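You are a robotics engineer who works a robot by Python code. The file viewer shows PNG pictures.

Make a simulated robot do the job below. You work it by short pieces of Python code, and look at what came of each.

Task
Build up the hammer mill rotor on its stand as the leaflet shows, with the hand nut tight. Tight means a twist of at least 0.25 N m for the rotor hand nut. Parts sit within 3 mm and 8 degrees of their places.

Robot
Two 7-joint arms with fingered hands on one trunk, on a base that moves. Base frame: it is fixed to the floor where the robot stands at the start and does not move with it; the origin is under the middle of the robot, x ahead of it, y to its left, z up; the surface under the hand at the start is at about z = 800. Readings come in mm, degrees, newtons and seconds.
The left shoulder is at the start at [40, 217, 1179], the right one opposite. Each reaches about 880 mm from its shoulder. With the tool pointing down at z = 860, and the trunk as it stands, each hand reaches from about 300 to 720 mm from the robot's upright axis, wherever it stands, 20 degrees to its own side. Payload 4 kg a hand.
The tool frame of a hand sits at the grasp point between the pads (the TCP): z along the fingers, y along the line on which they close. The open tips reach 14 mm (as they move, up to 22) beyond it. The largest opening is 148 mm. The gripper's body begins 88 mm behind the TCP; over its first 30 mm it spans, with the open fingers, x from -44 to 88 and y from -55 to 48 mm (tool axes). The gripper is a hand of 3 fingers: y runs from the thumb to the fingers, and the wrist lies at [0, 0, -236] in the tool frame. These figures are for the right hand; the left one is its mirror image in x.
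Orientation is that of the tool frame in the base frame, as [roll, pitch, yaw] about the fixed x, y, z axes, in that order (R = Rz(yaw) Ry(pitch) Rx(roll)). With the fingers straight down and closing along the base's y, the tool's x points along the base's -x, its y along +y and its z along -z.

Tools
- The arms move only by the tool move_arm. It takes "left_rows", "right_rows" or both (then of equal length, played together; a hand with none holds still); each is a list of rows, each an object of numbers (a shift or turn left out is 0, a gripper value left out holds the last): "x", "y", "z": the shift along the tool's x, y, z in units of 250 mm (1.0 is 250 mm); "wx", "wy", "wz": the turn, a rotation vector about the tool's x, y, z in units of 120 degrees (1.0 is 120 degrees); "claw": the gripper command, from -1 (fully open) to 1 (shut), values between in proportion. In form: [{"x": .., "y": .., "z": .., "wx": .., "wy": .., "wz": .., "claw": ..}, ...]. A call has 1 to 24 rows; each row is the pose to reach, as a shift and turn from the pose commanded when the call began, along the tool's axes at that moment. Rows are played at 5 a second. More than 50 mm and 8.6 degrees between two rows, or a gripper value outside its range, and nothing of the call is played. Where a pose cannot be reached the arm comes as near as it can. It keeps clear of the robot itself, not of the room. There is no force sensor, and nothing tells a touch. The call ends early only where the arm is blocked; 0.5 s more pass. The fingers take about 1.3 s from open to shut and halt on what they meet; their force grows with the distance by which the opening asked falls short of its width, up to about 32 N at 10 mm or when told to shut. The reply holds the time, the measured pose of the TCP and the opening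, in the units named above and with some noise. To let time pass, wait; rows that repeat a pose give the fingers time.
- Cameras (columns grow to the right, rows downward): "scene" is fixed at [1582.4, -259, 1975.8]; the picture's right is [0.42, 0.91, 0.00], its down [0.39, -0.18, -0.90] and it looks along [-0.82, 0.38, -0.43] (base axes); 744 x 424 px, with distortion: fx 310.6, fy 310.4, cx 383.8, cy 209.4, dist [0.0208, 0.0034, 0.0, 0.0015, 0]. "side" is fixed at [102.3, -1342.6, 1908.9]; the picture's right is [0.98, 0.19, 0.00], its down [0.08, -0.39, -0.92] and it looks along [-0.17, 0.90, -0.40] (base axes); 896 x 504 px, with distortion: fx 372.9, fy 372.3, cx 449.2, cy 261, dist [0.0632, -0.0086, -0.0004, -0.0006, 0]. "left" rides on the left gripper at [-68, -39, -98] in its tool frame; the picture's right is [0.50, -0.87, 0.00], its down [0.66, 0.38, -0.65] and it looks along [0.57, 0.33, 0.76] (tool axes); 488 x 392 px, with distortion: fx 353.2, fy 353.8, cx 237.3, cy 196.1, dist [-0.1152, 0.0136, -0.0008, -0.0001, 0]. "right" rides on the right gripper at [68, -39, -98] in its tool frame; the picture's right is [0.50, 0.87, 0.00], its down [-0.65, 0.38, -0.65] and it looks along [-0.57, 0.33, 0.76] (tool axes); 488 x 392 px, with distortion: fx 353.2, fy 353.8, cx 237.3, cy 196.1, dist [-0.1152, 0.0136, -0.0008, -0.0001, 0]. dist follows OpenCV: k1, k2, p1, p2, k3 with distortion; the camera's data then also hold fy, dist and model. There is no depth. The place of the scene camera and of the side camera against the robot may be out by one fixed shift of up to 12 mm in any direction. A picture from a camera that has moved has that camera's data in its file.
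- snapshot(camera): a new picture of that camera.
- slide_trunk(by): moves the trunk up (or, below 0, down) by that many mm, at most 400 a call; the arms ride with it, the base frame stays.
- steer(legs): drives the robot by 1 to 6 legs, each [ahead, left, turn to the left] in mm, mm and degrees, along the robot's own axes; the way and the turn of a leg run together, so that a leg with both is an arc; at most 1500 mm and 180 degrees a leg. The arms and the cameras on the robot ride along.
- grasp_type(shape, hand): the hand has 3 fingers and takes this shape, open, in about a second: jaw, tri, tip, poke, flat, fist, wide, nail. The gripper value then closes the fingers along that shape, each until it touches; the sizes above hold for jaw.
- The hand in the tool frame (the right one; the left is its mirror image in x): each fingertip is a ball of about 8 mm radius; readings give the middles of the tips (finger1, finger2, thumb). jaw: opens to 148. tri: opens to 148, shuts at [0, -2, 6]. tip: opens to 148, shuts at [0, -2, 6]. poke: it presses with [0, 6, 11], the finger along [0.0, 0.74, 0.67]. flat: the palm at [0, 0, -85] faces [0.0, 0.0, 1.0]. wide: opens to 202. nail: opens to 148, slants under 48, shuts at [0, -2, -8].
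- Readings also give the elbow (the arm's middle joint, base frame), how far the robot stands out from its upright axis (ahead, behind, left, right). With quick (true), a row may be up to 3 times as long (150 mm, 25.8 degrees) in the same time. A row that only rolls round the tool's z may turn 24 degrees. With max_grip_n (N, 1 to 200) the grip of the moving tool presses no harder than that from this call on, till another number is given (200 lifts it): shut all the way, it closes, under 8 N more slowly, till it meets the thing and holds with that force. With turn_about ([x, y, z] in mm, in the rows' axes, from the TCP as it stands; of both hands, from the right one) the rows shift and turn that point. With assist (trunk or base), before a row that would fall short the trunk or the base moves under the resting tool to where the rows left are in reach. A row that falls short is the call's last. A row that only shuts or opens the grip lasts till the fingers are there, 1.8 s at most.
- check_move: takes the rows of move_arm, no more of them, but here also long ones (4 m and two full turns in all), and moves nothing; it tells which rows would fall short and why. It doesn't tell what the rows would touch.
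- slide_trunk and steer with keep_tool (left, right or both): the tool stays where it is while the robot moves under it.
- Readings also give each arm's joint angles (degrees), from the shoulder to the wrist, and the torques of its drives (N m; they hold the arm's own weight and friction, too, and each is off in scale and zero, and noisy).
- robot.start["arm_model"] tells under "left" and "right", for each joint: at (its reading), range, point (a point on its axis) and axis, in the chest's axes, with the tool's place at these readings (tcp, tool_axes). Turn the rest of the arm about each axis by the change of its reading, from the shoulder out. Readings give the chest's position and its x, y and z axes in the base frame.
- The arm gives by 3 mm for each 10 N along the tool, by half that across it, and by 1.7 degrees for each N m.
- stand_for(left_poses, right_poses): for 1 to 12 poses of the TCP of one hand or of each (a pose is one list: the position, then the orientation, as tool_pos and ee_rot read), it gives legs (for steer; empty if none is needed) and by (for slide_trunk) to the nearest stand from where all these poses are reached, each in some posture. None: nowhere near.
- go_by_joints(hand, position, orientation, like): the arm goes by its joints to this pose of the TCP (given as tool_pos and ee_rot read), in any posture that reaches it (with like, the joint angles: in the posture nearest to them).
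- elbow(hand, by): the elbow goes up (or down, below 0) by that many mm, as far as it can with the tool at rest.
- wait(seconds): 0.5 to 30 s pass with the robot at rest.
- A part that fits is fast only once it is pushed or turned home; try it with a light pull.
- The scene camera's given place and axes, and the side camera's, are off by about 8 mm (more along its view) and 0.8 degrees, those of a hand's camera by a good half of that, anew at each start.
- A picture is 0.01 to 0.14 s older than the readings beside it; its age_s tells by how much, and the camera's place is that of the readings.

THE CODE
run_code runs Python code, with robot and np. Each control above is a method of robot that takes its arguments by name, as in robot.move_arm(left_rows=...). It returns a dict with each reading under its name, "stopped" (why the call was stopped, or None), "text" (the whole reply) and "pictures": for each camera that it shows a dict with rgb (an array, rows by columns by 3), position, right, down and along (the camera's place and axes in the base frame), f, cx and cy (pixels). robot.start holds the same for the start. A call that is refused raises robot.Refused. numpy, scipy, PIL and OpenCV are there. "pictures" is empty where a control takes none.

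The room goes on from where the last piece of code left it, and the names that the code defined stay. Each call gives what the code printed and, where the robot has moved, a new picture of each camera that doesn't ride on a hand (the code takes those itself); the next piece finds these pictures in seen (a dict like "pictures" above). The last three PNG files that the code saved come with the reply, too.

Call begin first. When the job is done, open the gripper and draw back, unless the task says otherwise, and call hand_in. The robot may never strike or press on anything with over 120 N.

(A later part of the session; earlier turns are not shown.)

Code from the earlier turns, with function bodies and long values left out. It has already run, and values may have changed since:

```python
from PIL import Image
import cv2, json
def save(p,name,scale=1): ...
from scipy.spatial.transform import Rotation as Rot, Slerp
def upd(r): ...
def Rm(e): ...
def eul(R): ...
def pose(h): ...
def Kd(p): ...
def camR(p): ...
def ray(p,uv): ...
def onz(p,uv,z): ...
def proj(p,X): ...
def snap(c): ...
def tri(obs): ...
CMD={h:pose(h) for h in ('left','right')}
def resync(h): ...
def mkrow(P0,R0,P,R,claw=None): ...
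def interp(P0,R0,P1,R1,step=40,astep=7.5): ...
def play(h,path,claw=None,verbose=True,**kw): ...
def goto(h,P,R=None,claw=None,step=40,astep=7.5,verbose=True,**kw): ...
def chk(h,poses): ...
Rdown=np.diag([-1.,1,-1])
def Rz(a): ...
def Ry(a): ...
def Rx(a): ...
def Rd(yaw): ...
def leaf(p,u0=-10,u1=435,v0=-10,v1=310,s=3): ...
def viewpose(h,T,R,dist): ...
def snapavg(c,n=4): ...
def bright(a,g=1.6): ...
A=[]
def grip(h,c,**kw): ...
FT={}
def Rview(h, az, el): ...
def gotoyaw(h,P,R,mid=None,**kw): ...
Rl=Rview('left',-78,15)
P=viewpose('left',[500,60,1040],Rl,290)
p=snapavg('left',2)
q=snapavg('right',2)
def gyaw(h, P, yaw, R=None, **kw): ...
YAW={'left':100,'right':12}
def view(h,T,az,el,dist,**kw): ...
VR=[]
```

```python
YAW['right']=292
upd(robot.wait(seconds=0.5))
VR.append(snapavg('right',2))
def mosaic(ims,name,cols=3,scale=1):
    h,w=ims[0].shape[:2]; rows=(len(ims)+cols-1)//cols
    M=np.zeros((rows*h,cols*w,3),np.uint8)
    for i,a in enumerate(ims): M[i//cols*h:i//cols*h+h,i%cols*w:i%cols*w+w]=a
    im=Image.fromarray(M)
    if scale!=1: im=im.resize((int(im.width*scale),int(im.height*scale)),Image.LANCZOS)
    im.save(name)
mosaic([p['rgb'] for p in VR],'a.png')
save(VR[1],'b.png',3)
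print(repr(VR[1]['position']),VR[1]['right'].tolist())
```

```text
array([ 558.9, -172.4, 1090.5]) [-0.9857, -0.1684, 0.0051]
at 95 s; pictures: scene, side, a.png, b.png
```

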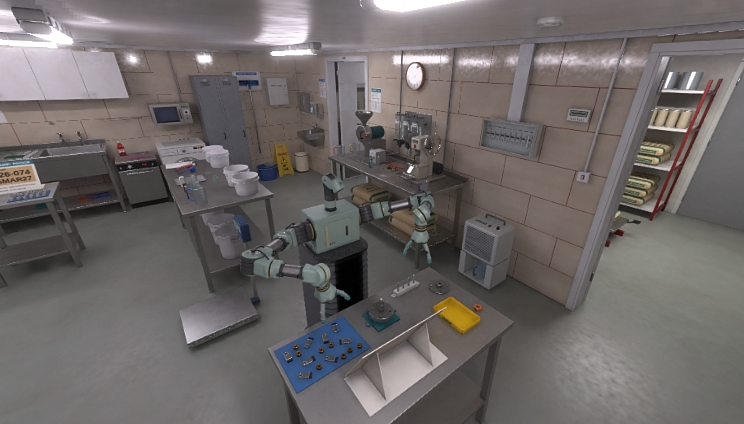

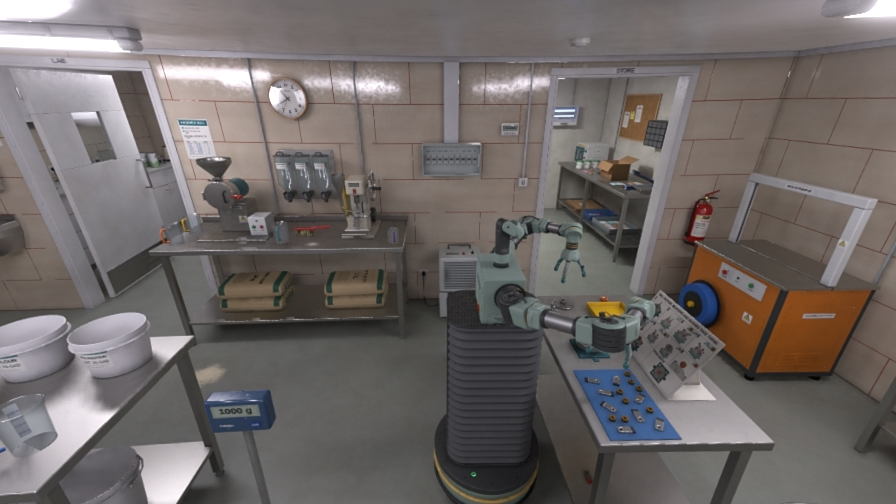

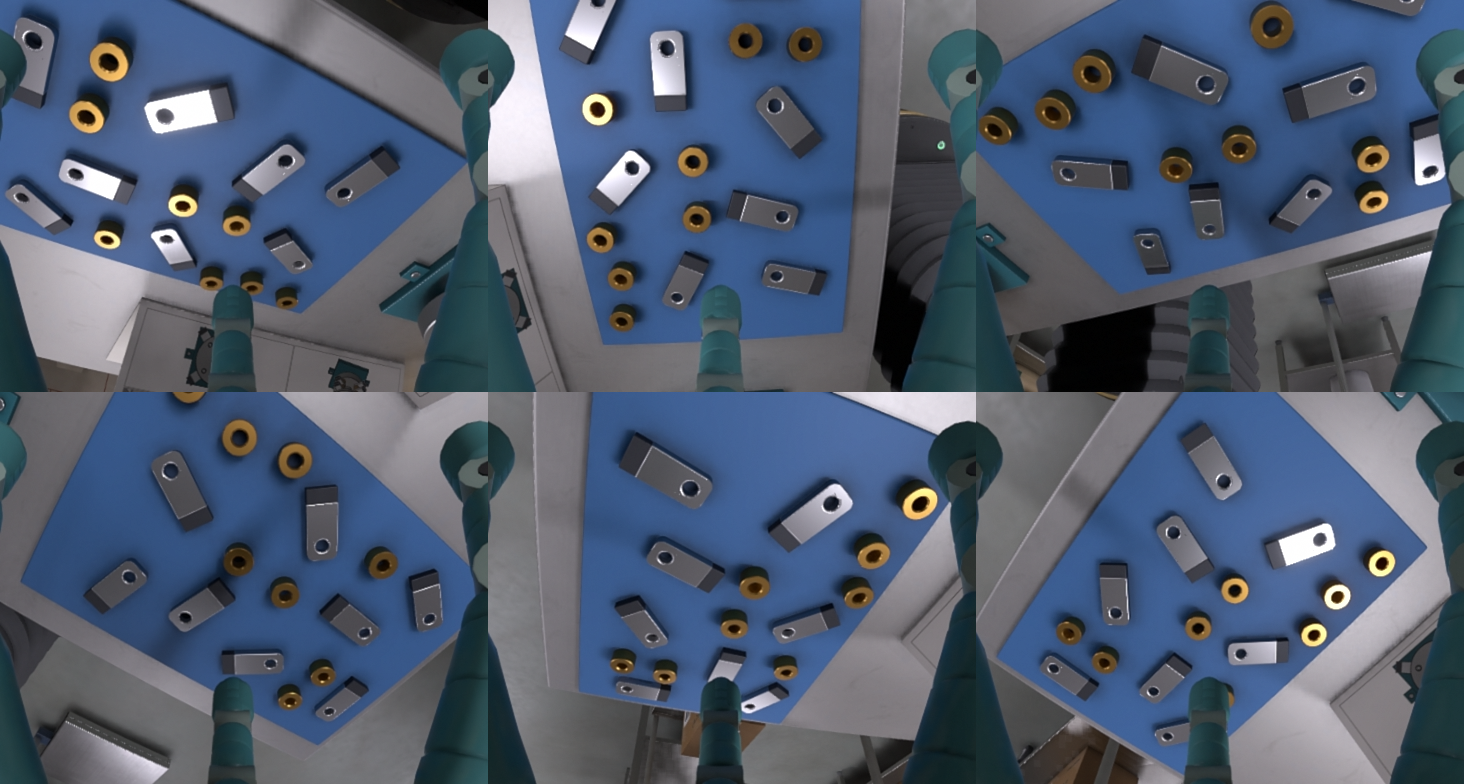

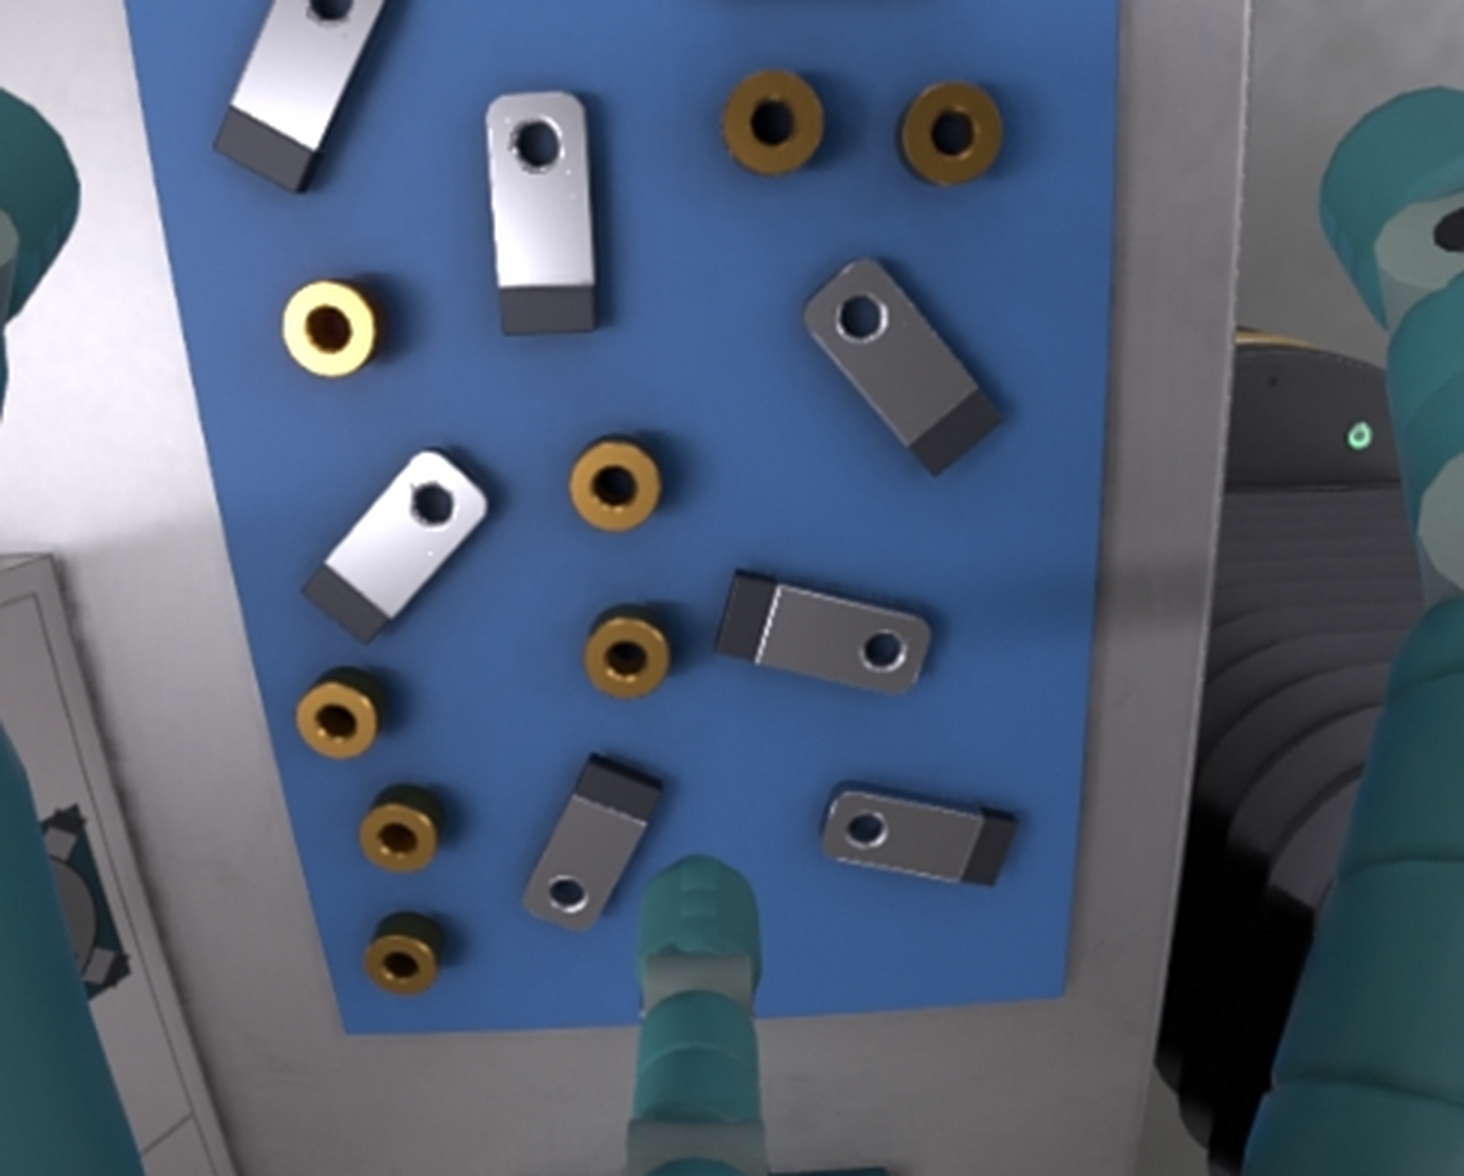

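```python
from scipy.optimize import least_squares
from scipy.ndimage import map_coordinates, gaussian_filter
HE={'left':np.zeros(6),'right':np.zeros(6)}
def corr(p,h=None,he=None):
    he=HE[h] if he is None else he
    R=camR(p); q=dict(p); q['position']=np.array(p['position'],float)+R@he[:3]
    R2=R@Rot.from_rotvec(he[3:6],degrees=True).as_matrix()
    q['right'],q['down'],q['along']=R2.T
    return q
def fproj(p,X):
    X=np.asarray(X,float).reshape(-1,3)
    Xc=(X-p['position'])@camR(p)
    x=Xc[:,0]/Xc[:,2]; y=Xc[:,1]/Xc[:,2]; k1,k2,p1,p2,k3=p['dist']; r2=x*x+y*y
    f=1+k1*r2+k2*r2*r2
    xd=x*f+2*p1*x*y+p2*(r2+2*x*x); yd=y*f+p1*(r2+2*y*y)+2*p2*x*y
    return np.c_[p['f']*xd+p['cx'],p['fy']*yd+p['cy']]
B0=onz(VR[1],np.array([[773,122],[952,133],[328,328],[615,485],[627,657],[338,720],[398,838],[401,964]])/3-1/3,816)
print(B0)
def circ(c,r,n=40):
    a=np.arange(n)*2*np.pi/n; N=np.c_[np.cos(a),np.sin(a),0*a]
    return np.array(c)+r*N,N
def edge_search(img,uv,nrm,rng,sign):
    s=np.arange(-rng,rng+.01,0.25)
    pts=uv[:,None,:]+s[None,:,None]*nrm[:,None,:]
    v=map_coordinates(img,[pts[...,1],pts[...,0]],order=3,mode='nearest')
    g=np.gradient(v,0.25,axis=1); g=np.abs(g) if sign==0 else g*sign
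    k=np.argmax(g[:,1:-1],1)+1; i=np.arange(len(uv))
    a,b,c=g[i,k-1],g[i,k],g[i,k+1]; den=(a-2*b+c); off=np.where(np.abs(den)>1e-9,0.5*(a-c)/np.where(np.abs(den)>1e-9,den,1),0)
    ok=(np.abs(off)<1)&(uv[:,0]>4)&(uv[:,0]<img.shape[1]-5)&(uv[:,1]>4)&(uv[:,1]<img.shape[0]-5)
    return uv+(s[k]+np.clip(off,-1,1)*0.25)[:,None]*nrm,b*ok
def imnorm(p,X,N,T=None):
    if T is None: T=np.cross([0,0,1.],N)
    uv=fproj(p,X); t=fproj(p,X+T*0.1)-uv; n=np.c_[t[:,1],-t[:,0]]; n/=np.linalg.norm(n,axis=1,keepdims=True)+1e-12
    n*=np.sign(np.sum(n*(fproj(p,X+N*0.1)-uv),1))[:,None]
    return uv,n
def bush_centres(p,B):
    a=p['rgb'].astype(float); m=((a[...,0]-a[...,2]>35)).astype(np.uint8)
    n,lab,st,cen=cv2.connectedComponentsWithStats(m); out={}
    for j,uv in enumerate(fproj(p,B)):
        best=None
        for k in range(1,n):
            if st[k,4]>80 and np.linalg.norm(cen[k]-uv)<16 and st[k,0]>0 and st[k,1]>0:
                cn,_=cv2.findContours((lab==k).astype(np.uint8),cv2.RETR_EXTERNAL,cv2.CHAIN_APPROX_NONE)
                hull=cv2.convexHull(cn[0]); M=cv2.moments(hull); out[j]=np.array([M['m10'],M['m01']])/M['m00']
    return out
obs=[(i,j,uv) for i,p in enumerate(VR) for j,uv in bush_centres(p,B0).items()]
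print(len(obs))
def res(x):
    B=np.c_[x[7:].reshape(-1,2),np.full(8,x[6])]
    cs=[corr(p,he=x[:6]) for p in VR]
    return np.r_[np.concatenate([fproj(cs[i],B[j])[0]-uv for i,j,uv in obs]),x[:3]/10,x[3:6]/1]
x0=np.r_[np.zeros(6),816,B0[:,:2].ravel()]
s=least_squares(res,x0,loss='soft_l1',f_scale=0.5); print(s.x[:7],np.median(np.abs(s.fun)),np.median(np.abs(res(x0))))
x=np.r_[s.x,13.0]
for it,rng in enumerate([3,2,1.5]):
    B=np.c_[x[7:23].reshape(-1,2),np.full(8,x[6])]; E=[]
    for i,p in enumerate(VR):
        c=corr(p,he=x[:6]); a=p['rgb'].astype(float); img=gaussian_filter(a[...,0]-0.5*a[...,2],0.5)
        for j in range(8):
            X,N=circ(B[j],x[23]); uv,n=imnorm(c,X,N); e,g=edge_search(img,uv,n,rng,-1); ok=g>10
            if ok.sum()>25: E.append((i,j,N[ok],e[ok],n[ok]))
    def res2(x):
        B=np.c_[x[7:23].reshape(-1,2),np.full(8,x[6])]; cs=[corr(p,he=x[:6]) for p in VR]
        return np.concatenate([np.sum((fproj(cs[i],B[j]+x[23]*N)-e)*n,1) for i,j,N,e,n in E])
    s=least_squares(res2,x,loss='soft_l1',f_scale=0.3); x=s.x; print(len(E),x[:7],x[23],np.median(np.abs(s.fun)))
xR=x.copy(); ER=E
B=np.c_[x[7:23].reshape(-1,2),np.full(8,x[6])]; print(B)
for i,j,N,e,n in E:
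    c=corr(VR[i],he=x[:6]); rr=np.sum((fproj(c,B[j]+x[23]*N)-e)*n,1)
    print(i,j,np.linalg.lstsq(np.c_[n,np.ones(len(n))],rr,rcond=None)[0],end=' | ')
```

```text
[[ 546.51 -194.69  816.  ]
 [ 502.95 -200.16  816.  ]
 [ 650.53 -127.66  816.  ]
 [ 571.34  -98.43  816.  ]
 [ 561.14  -49.54  816.  ]
 [ 642.2   -15.1   816.  ]
 [ 622.25   22.49  816.  ]
 [ 618.94   71.24  816.  ]]
46
[  0.     1.2  -14.27   0.31   0.49  -0.78 816.95] 0.35032914978139473 1.9879264262039342
46 [ -0.79   0.8  -18.23   0.26   0.63  -0.95 817.8 ] 12.754474411978704 0.3691809900110984
46 [ -0.42   1.1  -18.79   0.3    0.57  -0.88 818.02] 12.780821155102572 0.3349987982348237
41 [  0.5    2.03 -21.07   0.43   0.41  -0.68 818.43] 12.857955352859808 0.26752995149256426
[[ 546.32 -203.8   818.43]
 [ 499.9  -210.5   818.43]
 [ 655.65 -130.94  818.43]
 [ 571.5  -100.82  818.43]
 [ 559.97  -49.13  818.43]
 [ 645.76  -11.75  818.43]
 [ 623.57   27.55  818.43]
 [ 619.65   79.45  818.43]]
0 1 [ 1.8  -0.06 -0.01] | 0 3 [ 0.98 -1.05  0.06] | 0 4 [ 0.56 -0.84  0.14] | 0 5 [ 0.42 -0.53  0.36] | 0 6 [ 0.13 -0.36  0.27] | 0 7 [ 0.03 -0.04  0.13] | 1 0 [-0.1   0.15 -0.09] | 1 1 [-0.15 -0.02 -0.21] | 1 2 [ 0.27 -0.12  0.04] | 1 3 [-0.25 -0.26  0.14] | 1 4 [-0.13 -0.11  0.02] | 1 5 [-0.07 -0.28  0.11] | 1 6 [-0.09 -0.11  0.  ] | 1 7 [-0.17  0.14 -0.02] | 2 3 [-1.71  0.33 -0.25] | 2 4 [-1.13  0.19 -0.25] | 2 5 [-0.52  0.63 -0.26] | 2 6 [-0.07  0.31 -0.31] | 2 7 [ 0.33  0.   -0.23] | 3 0 [-0.07  0.25 -0.17] | 3 1 [ 0.    0.16 -0.12] | 3 2 [-0.03 -0.09 -0.03] | 3 3 [ 0.07  0.13 -0.02] | 3 4 [ 0.29  0.08 -0.2 ] | 3 5 [ 0.34 -0.27  0.23] | 3 6 [ 0.36 -0.38  0.3 ] | 4 0 [ 0.44  0.06 -0.14] | 4 1 [ 0.53  0.25 -0.08] | 4 2 [ 0.56  0.13 -0.06] | 4 3 [ 0.4   0.15 -0.04] | 4 4 [0.51 0.16 0.02] | 4 5 [0.35 0.11 0.06] | 4 6 [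 0.27 -0.18  0.09] | 4 7 [ 0.18 -0.16  0.19] | 5 0 [-0.43  0.05 -0.08] | 5 1 [-0.56  0.19 -0.05] | 5 3 [-0.3   0.18  0.11] | 5 4 [-0.41 -0.02  0.26] | 5 5 [-0.52  0.16  0.03] | 5 6 [-0.44 -0.03 -0.11] | 5 7 [-0.22  0.07  0.02] |
at 95 s; pictures: none, as the robot has not moved
```

```python
# per-observation centres from edges
def centre_obs(E,x,V):
    B=np.c_[x[7:23].reshape(-1,2),np.full(8,x[6])]; O=[]
    for i,j,N,e,n in E:
        c=corr(V[i],he=x[:6]); rr=np.sum((fproj(c,B[j]+x[23]*N)-e)*n,1)
        s=least_squares(lambda t:np.c_[n,np.ones(len(n))]@t-rr,np.zeros(3),loss='soft_l1',f_scale=.2)
        O.append((i,j,fproj(c,B[j])[0]-s.x[:2]))
    return O
O=centre_obs(ER,xR,VR)
def fit(free):
    def res(x):
        B=np.c_[x[7:23].reshape(-1,2),np.full(8,x[6])]; cs=[]
        for i,p in enumerate(VR):
            c=corr(p,he=x[:6])
            if 'f' in free: c['f']=p['f']*(1+x[23]/100); c['fy']=p['fy']*(1+x[23]/100)
            if 'c' in free: c['cx']=p['cx']+x[24]; c['cy']=p['cy']+x[25]
            if 'k' in free: c['dist']=p['dist']+np.array([x[26],0,0,0,0])
            if 'v' in free: c=corr(c,he=x[27+6*i:33+6*i])
            cs.append(c)
        pv=x[27:].reshape(-1,6)
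        return np.r_[np.concatenate([fproj(cs[i],B[j])[0]-uv for i,j,uv in O]),x[23:27]*1e-3,(pv*[.03,.03,.03,.15,.15,.15]).ravel(),x[:3]*0.01]
    s=least_squares(res,np.r_[xR[:23],np.zeros(4+36)]); n=2*len(O)
    print(free,'rms',np.sqrt(np.mean(s.fun[:n]**2)),s.x[:7],s.x[23:27])
    if 'v' in free: print(s.x[27:].reshape(-1,6))
    return s.x
for f in ['','f','fc','fck','v','fv']: fit(f)
for p in VR: print(p['position'],p['age_s'])
```

```text
rms 0.42452138787148025 [ -0.08   1.41 -20.5    0.34   0.52  -0.87 818.22] [0. 0. 0. 0.]
f rms 0.4229266229489306 [ -0.15   1.73 -20.08   0.39   0.53  -0.88 818.37] [-0.45  0.    0.    0.  ]
fc rms 0.4217387898624644 [ -0.04   1.75 -20.27   0.52   0.64  -0.91 818.45] [-0.69  0.79 -0.82  0.  ]
fck rms 0.4206634527053518 [  0.     1.54 -18.42   0.55   0.69  -0.86 818.4 ] [-0.91  1.13 -1.2  -0.01]
v rms 0.07918684760173035 [ -0.25   1.18   0.1    0.2    0.49  -0.62 819.31] [-0. -0.  0.  0.]
[[ 0.63 -1.09  0.56 -0.07  0.11  0.07]
 [-0.64 -0.17 -0.69 -0.07  0.36  0.09]
 [-1.16 -0.11  0.6  -0.12  0.08  0.04]
 [ 0.92  1.34 -0.36  0.1  -0.23 -0.05]
 [ 0.04  0.3  -0.62  0.   -0.06 -0.09]
 [ 0.17 -0.13  0.53  0.16 -0.25 -0.07]]
fv rms 0.07864802666285946 [ -0.38   1.     0.46   0.18   0.52  -0.66 819.17] [ 0.3  0.  -0.  -0. ]
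[[ 0.35 -1.26  0.76 -0.12  0.16  0.07]
 [-0.64 -0.32 -0.7  -0.12  0.35  0.09]
 [-0.95  0.26  0.65 -0.01  0.01  0.04]
 [ 0.68  1.16 -0.32  0.07 -0.17 -0.04]
 [ 0.22  0.21 -0.73 -0.01 -0.08 -0.08]
 [ 0.28  0.05  0.38  0.19 -0.27 -0.08]]
[ 394.5 -191.8 1029.6] 0.043
[ 558.9 -172.4 1090.5] 0.032
[ 706.8 -105.4 1028.3] 0.02
[ 629.9   37.6 1075.5] 0.027
[ 445.5   92.8 1028.4] 0.05
[ 456.9   -2.7 1109.8] 0.025
at 95 s; pictures: none, as the robot has not moved
```

```python
xv=fit('v'); HE['right']=xv[:6].copy(); BUSH=np.c_[xv[7:23].reshape(-1,2),np.full(8,xv[6])]; print(BUSH)
goto('left',[360,560,1060],Rd(100))
gyaw('right',[480,60,1020],200)
VS=[]
for T,az,el,dist in [([490,231,860],165,55,290),([490,231,860],105,35,270),([490,231,860],100,70,270),([490,231,860],40,49,270),([490,231,860],5,60,270)]:
    print(viewpose('right',T,Rview('right',az,el),dist))
    VS.append(view('right',T,az,el,dist))
mosaic([p['rgb'][::-1,::-1] for p in VS],'a.png')
```

```text
v rms 0.07918684760173035 [ -0.25   1.18   0.1    0.2    0.49  -0.62 819.31] [-0. -0.  0.  0.]
[[ 0.63 -1.09  0.56 -0.07  0.11  0.07]
 [-0.64 -0.17 -0.69 -0.07  0.36  0.09]
 [-1.16 -0.11  0.6  -0.12  0.08  0.04]
 [ 0.92  1.34 -0.36  0.1  -0.23 -0.05]
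 [ 0.04  0.3  -0.62  0.   -0.06 -0.09]
 [ 0.17 -0.13  0.53  0.16 -0.25 -0.07]]
[[ 544.98 -194.89  819.31]
 [ 501.58 -200.99  819.31]
 [ 646.7  -127.01  819.31]
 [ 568.35  -98.82  819.31]
 [ 557.6   -50.67  819.31]
 [ 637.39  -15.91  819.31]
 [ 616.78   20.64  819.31]
 [ 612.98   68.85  819.31]]
left at [ 359.3  559.9 1058.6] [-179.8   -0.2  -80. ] err [-0.7 -0.1 -1.4] [-0.16 -0.23  0.  ] open 147.8 q [ 119.   66. -105.  110. -116.  120.    0.]
right at [ 480.    59.6 1020.8] [179.8   0.2  19.7] err [ 0.  -0.4  0.8] [-0.26  0.12 -0.3 ] open 147.4 q [ 111.   36. -102.  114. -106.  101.  -53.]
[585.05 205.82 992.14]
right at [585.3 205.6 991.3] [-177.7   -5.3  -45.5] err [ 0.25 -0.22 -0.84] [-0.62  0.23 -0.43] open 147.4 q [ 102.   10. -101.   76. -114.  103.    0.]
[521.64 114.   939.07]
right at [523.  112.4 939.2] [ 172.9   12.  -106.1] err [ 1.36 -1.6   0.13] [-0.29 -0.03 -0.35] open 147.4 q [  86.   36.  -85.  104. -116.   96.   66.]
[499.64 177.94 994.29]
right at [501.4 178.1 995.3] [-169.2  -18.3 -112.1] err [1.76 0.16 1.01] [-0.38  0.1  -0.39] open 147.5 q [ 105.    4. -104.   86. -120.  123.   68.]
[414.74 167.49 966.05]
right at [415.1 166.1 965.9] [-180.     0.1 -170.1] err [ 0.36 -1.39 -0.15] [-0.11  0.05 -0.1 ] open 147.5 q [  87.   18.  -81.  116. -131.  122.  148.]
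[413.89 224.06 982.89]
right at [414.1 222.4 981.9] [-174.    -9.2  154.5] err [ 0.21 -1.66 -0.99] [-0.55  0.11  0.03] open 147.5 q [  84.    9.  -75.   98. -130.  130.  171.]
at 114 s; pictures: scene, side, a.png
```

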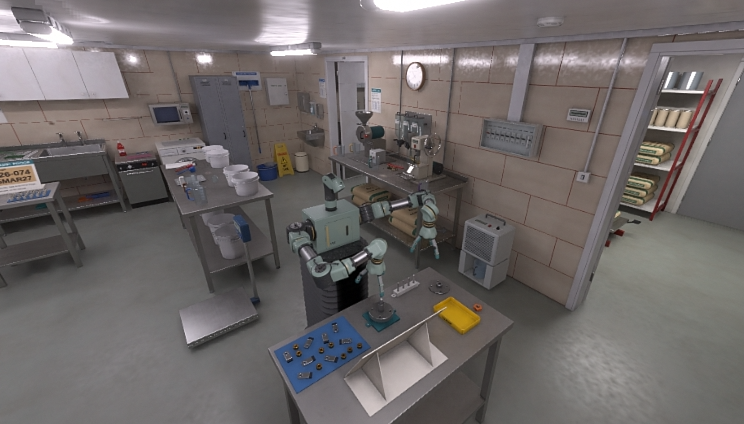

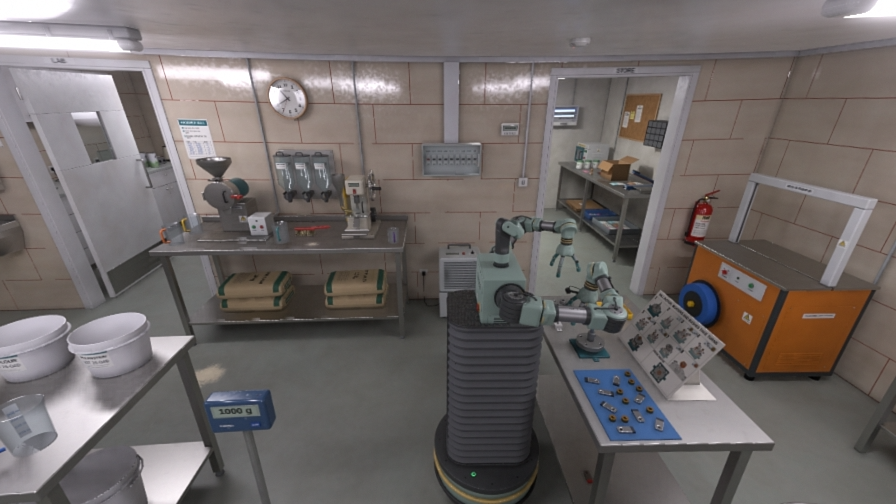

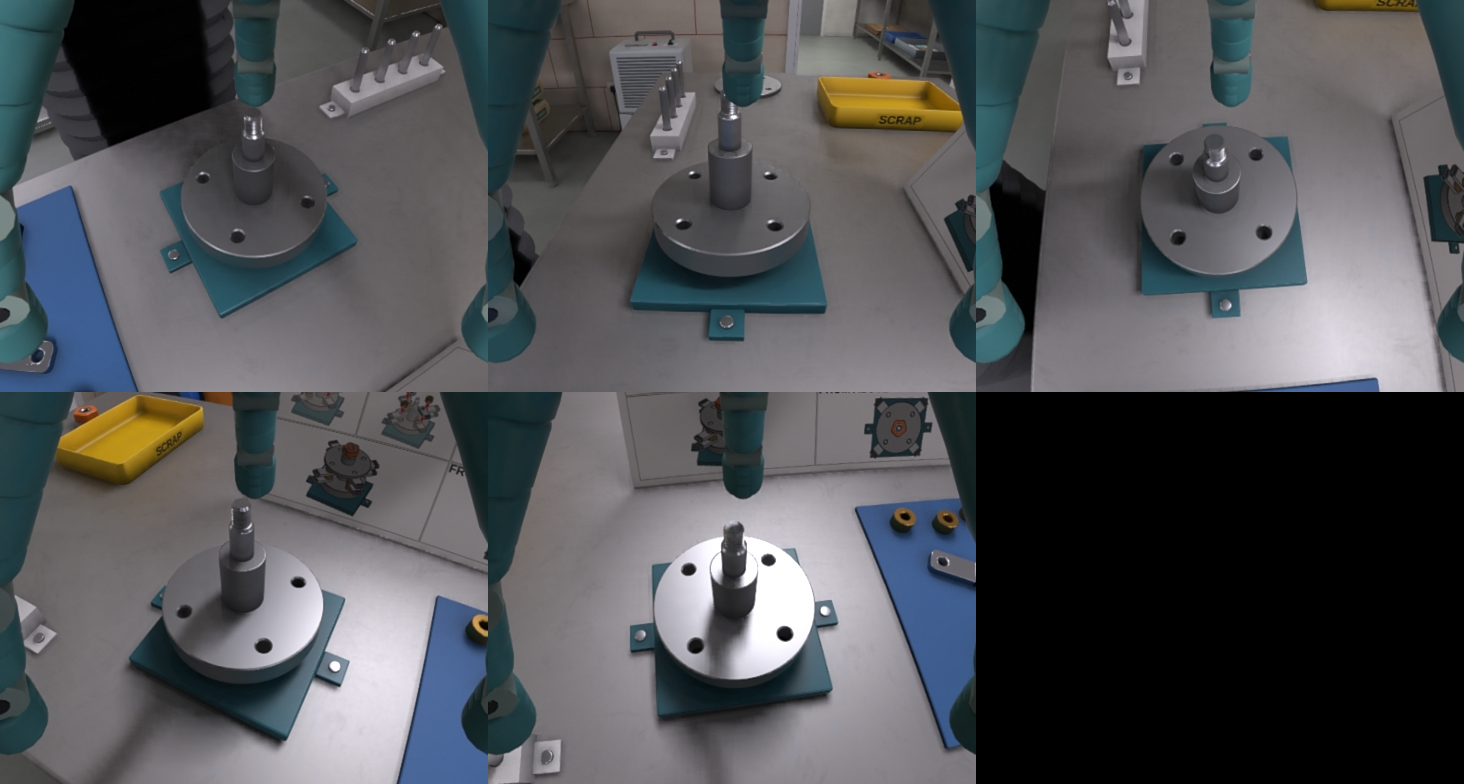

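```python
def flip(uv,k=0,cols=3): 
    u,v=uv; u-=488*(k%cols); v-=392*(k//cols); return np.array([487-u,391-v],float)
CS=[corr(p,'right') for p in VS]
F={'NR':{0:(203,177),1:(683,224),2:(1178,238),3:(264,646),4:(785,633)},
   'FR':{0:(238,236),1:(776,225),2:(1265,233),3:(298,582),4:(768,560)},
   'FL':{0:(307,202),1:(770,175),2:(1256,155),4:(689,569)},
   'NL':{1:(695,175),2:(1176,159),3:(184,611),4:(696,646)},
   'screwR':{0:(174,255),1:(726,322),2:(1226,305),3:(335,666),4:(825,611)},
   'top':{0:(252,113),2:(1215,142),3:(240,505),4:(734,528)}}
for k,o in F.items(): print(k,*tri([(CS[i],flip(uv,i)) for i,uv in o.items()]))
def crop(p,X,half=60,scale=8,gain=1.0,rot=True,draw=(),wh=None):
    uv=fproj(p,X)[0] if len(X)==3 else np.array(X,float)
    hx,hy=(half,half) if wh is None else wh
    sg=-1 if rot else 1
    M=np.array([[sg/scale,0,uv[0]-sg*hx],[0,sg/scale,uv[1]-sg*hy]])
    a=cv2.warpAffine(p['rgb'],M,(int(2*hx*scale),int(2*hy*scale)),flags=cv2.INTER_CUBIC|cv2.WARP_INVERSE_MAP)
    a=bright(a,gain).copy()
    for item in draw:
        P,col=item
        q=fproj(p,P) if np.shape(P)[-1]==3 else np.reshape(P,(-1,2))
        for w in (q-M[:,2])*scale*sg:
            cv2.circle(a,(int(round(w[0]*4)),int(round(w[1]*4))),5,col,-1,cv2.LINE_AA,2)
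    return a
Image.fromarray(crop(CS[1],[490,231,865],120,5,1.4)).save('a.png')
Image.fromarray(crop(CS[3],[490,231,865],120,5,1.4)).save('b.png')
```

```text
NR [459.18 192.47 851.82] [array([ 1.4, -0.5]), array([0.9, 0. ]), array([-0.1, -0.3]), array([0.4, 0.1]), array([1.9, 0.9])]
FR [523.54 208.89 851.29] [array([ 1.5, -0.4]), array([ 1.7, -0.8]), array([-0.3,  0.5]), array([-0.2, -0.2]), array([1.8, 1.5])]
FL [507.14 272.13 852.04] [array([1.4, 0.2]), array([ 0.8, -1. ]), array([-0.7,  0.3]), array([1.6, 1.2])]
NL [443.12 256.09 852.  ] [array([ 1.6, -0. ]), array([-0.4, -0.6]), array([-0.3, -0.8]), array([1.7, 1.9])]
screwR [503.5  152.12 806.69] [array([1.3, 0.4]), array([ 0.1, -0.1]), array([-0.3, -0.8]), array([ 0.5, -0.7]), array([1.8, 1. ])]
top [482.76 232.42 938.06] [array([0.5, 0.1]), array([ 0.7, -0.7]), array([-1.1,  0. ]), array([2.1, 0.3])]
at 114 s; pictures: a.png, b.png
```

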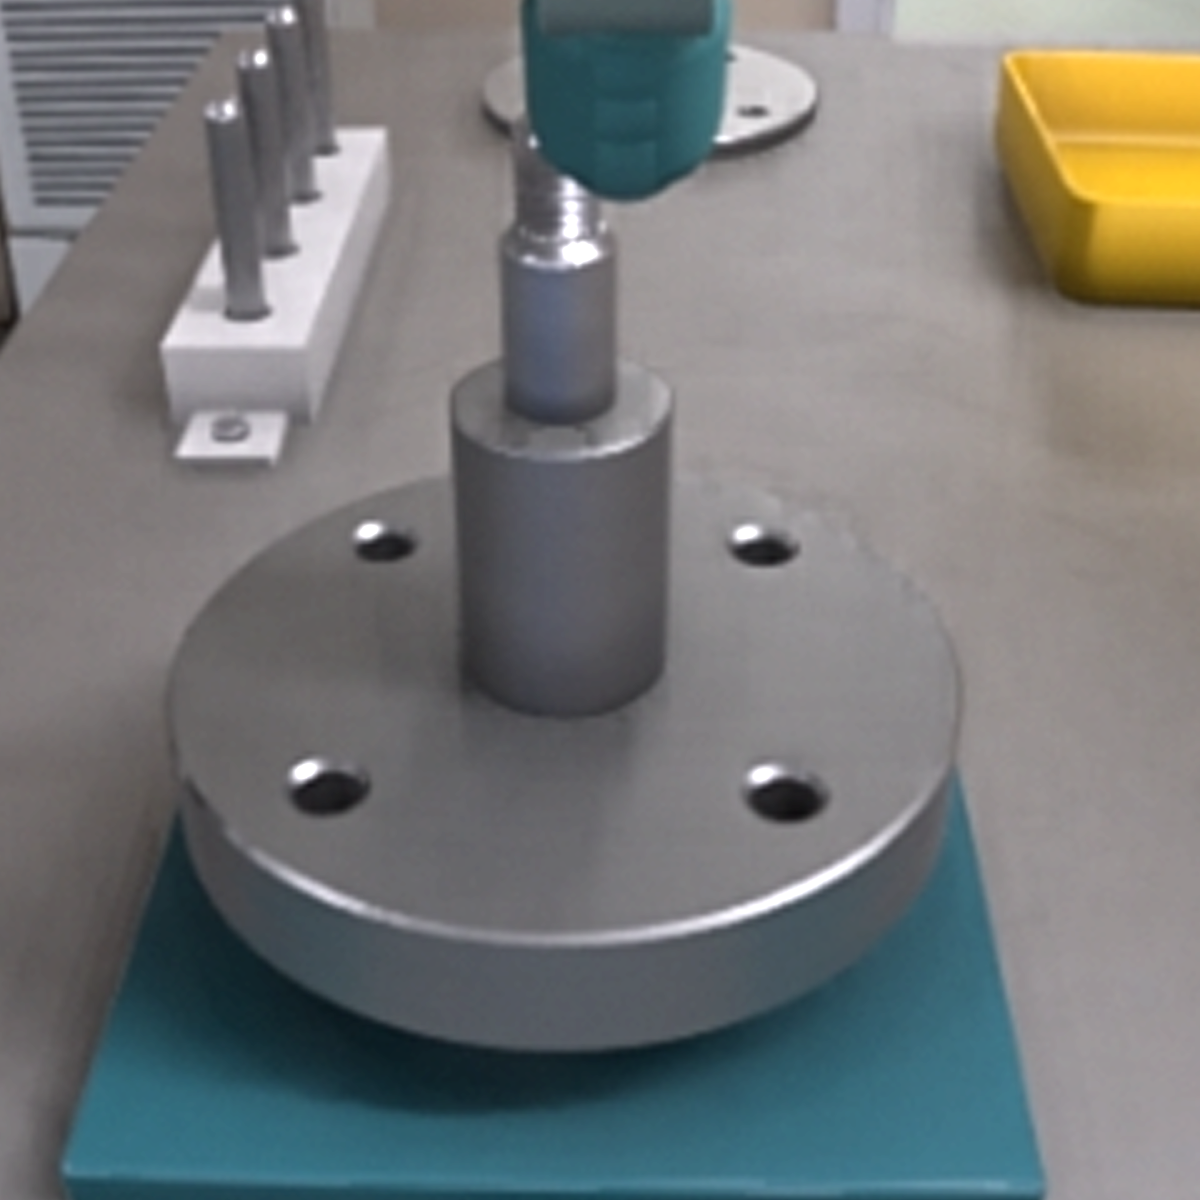

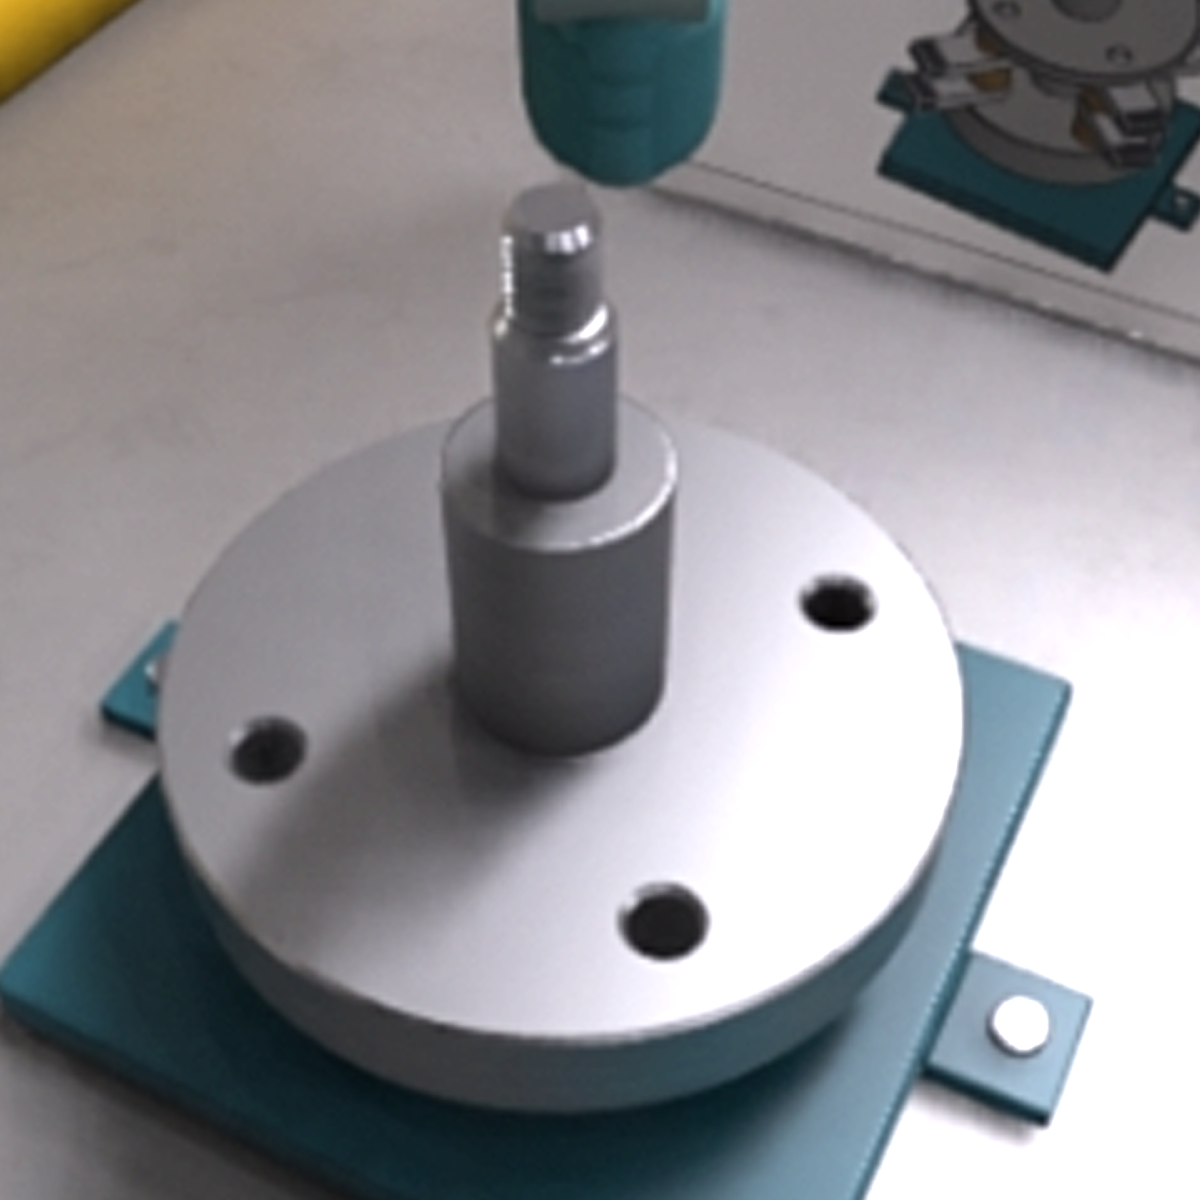

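```python
gyaw('right',[480,100,1030],20)
gyaw('right',[520,-40,1000],75)
upd(robot.grasp_type(shape='tri',hand='left'))
print(tri([(CS[0],flip((362,50),0)),(CS[1],flip((662,77),1)),(CS[2],flip((1111,3),2))]))
VL=[]
for T,az,el,dist in [([335,440,850],160,49,290),([335,440,850],230,55,290),([335,440,850],285,45,300),([335,440,850],350,55,290)]:
    print(viewpose('left',T,Rview('left',az,el),dist))
    VL.append(view('left',T,az,el,dist))
mosaic([p['rgb'][::-1,::-1] for p in VL],'a.png',2,1.5)
```

```text
right at [ 480.1   99.4 1029.3] [-179.5    0.  -160.3] err [ 0.1 -0.6 -0.7] [-0.47 -0.17 -0.3 ] open 147.5 q [  97.   30.  -82.  111. -123.  123.  122.]
right at [520.5 -42.3 999.9] [ 180.    -0.3 -105. ] err [ 0.5 -2.3 -0.1] [-0.29  0.08  0.  ] open 147.5 q [ 102.   51.  -94.  112. -118.  112.   52.]
(array([358.79, 382.9 , 890.11]), [array([1.8, 4.4]), array([-1.5, -3.9]), array([-2.1,  2.1])])
[439.77 401.57 971.14]
left at [438.7 402.2 971.2] [ 179.9    0.1 -169.9] err [-1.07  0.63  0.06] [ 0.05 -0.27  0.1 ] open 147.8 q [ 106.   42. -107.  111. -110.   96.  -55.]
[398.42 515.14 982.14]
left at [397.9 515.5 981.1] [-177.     5.1  -99.6] err [-0.52  0.36 -1.04] [ 0.06 -0.1   0.26] open 147.8 q [ 107.   59. -104.  116. -122.  106.    1.]
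[302.44 562.6  970.13]
left at [302.1 564.9 968.3] [177.9  -3.7 -44.9] err [-0.34  2.3  -1.83] [-0.04 -0.05  0.03] open 147.8 q [ 102.   79.  -97.  122. -118.  108.   41.]
[238.22 457.35 982.14]
left at [237.5 459.2 980. ] [-176.9    4.8   20.4] err [-0.72  1.85 -2.14] [ 0.26 -0.14  0.26] open 147.8 q [  98.   69.  -90.  144. -117.  118.  134.]
at 132 s; pictures: scene, side, a.png
```

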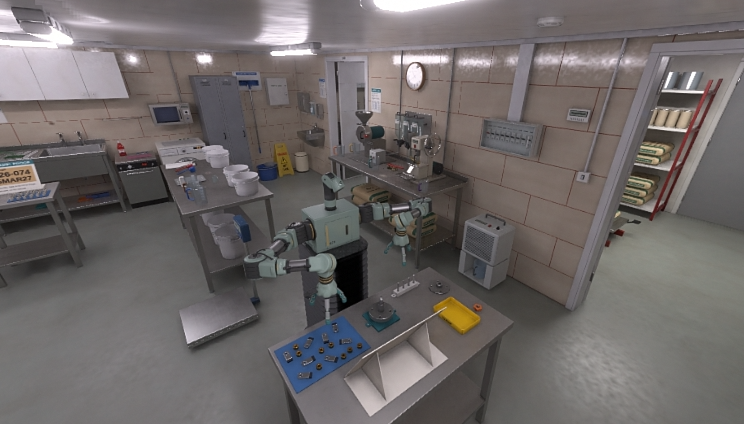

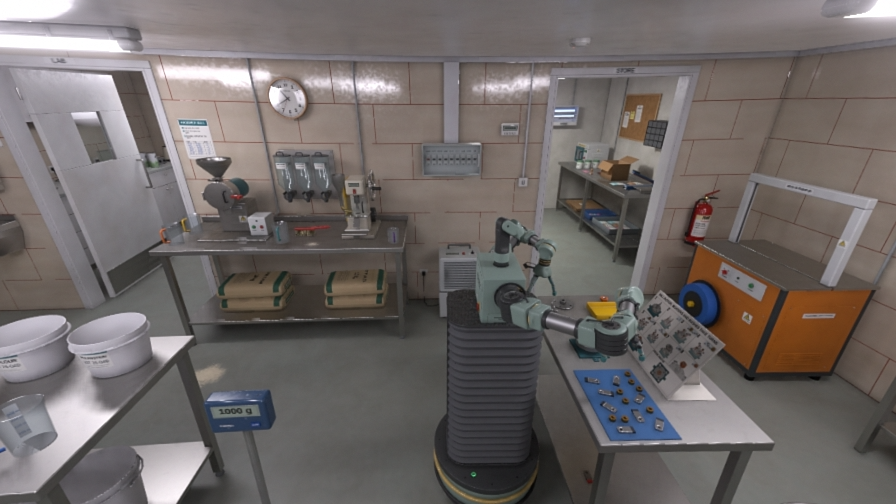

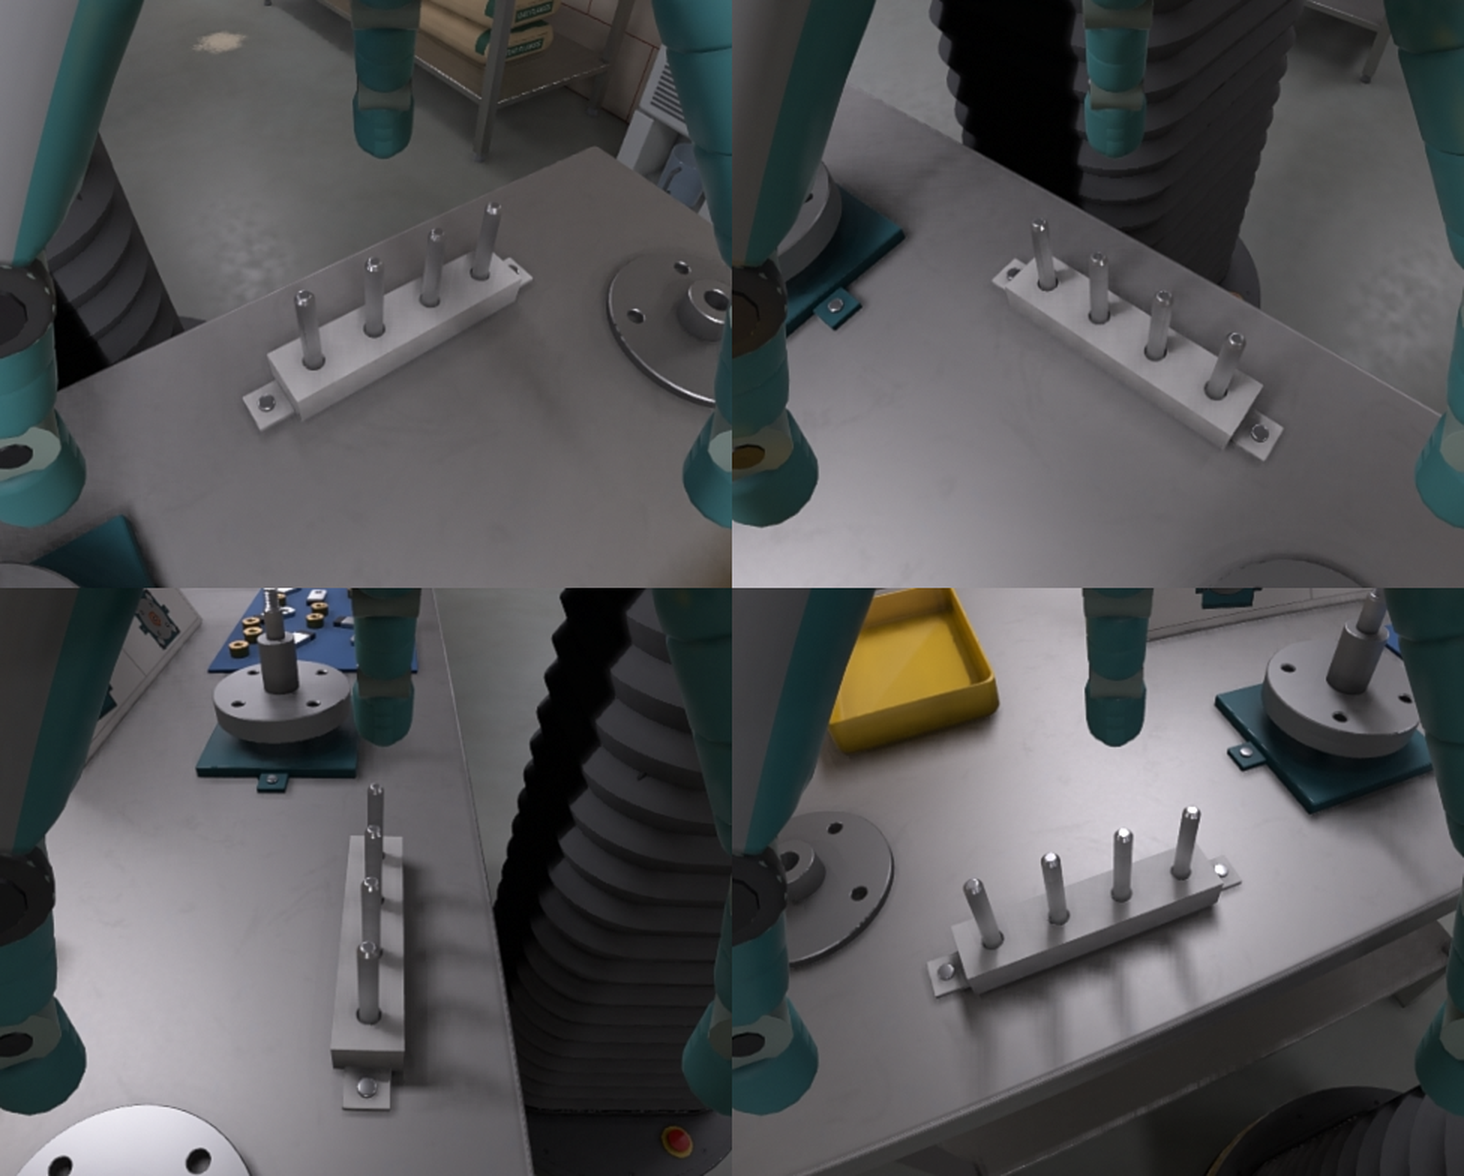

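```python
VLS=[]
gyaw('left',[330,400,1020],200)
for T,az,el,dist in [([483,232,860],350,49,290),([483,232,860],290,72,290),([483,232,860],230,49,290),([483,232,860],160,55,290),([483,232,860],100,60,300)]:
    print(viewpose('left',T,Rview('left',az,el),dist))
    VLS.append(view('left',T,az,el,dist))
mosaic([p['rgb'][::-1,::-1] for p in VLS],'a.png')
```

```text
left at [ 326.6  400.9 1019.2] [179.8   0.   20.2] err [-3.4  0.9 -0.8] [-0.19 -0.07  0.2 ] open 147.8 q [ 100.   53.  -85.  133. -116.  117.  140.]
[373.15 251.65 981.14]
left at [370.8 251.8 980.7] [179.7  -0.1  20.2] err [-2.35  0.15 -0.44] [-0.21  0.    0.2 ] open 147.8 q [  92.   25.  -85.  126. -123.  114.  161.]
[ 464.32  284.15 1015.12]
left at [ 463.8  282.5 1015.2] [-168.2   19.8  -37.8] err [-0.52 -1.65  0.08] [0.07 0.19 0.17] open 147.8 q [ 110.    9. -109.   93. -112.  119.   75.]
[554.95 317.31 981.14]
left at [555.2 318.7 979.5] [-179.8   -0.1 -100. ] err [ 0.25  1.39 -1.64] [ 0.02 -0.31  0.  ] open 147.8 q [ 103.   20. -106.   81. -105.   96.    7.]
[575.3  198.11 992.14]
left at [575.  197.3 989.9] [-177.1    5.2 -169.8] err [-0.3  -0.81 -2.24] [ 0.04 -0.18  0.07] open 147.8 q [ 105.    6. -106.   77. -102.   89.  -50.]
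[ 498.6   141.9  1008.87]
left at [ 498.   142.7 1009.5] [-174.7    9.4  130.6] err [-0.6   0.8   0.63] [ 0.05 -0.15  0.18] open 147.8 q [ 106.    9. -101.   93.  -97.   83.  -96.]
at 149 s; pictures: scene, side, a.png
```

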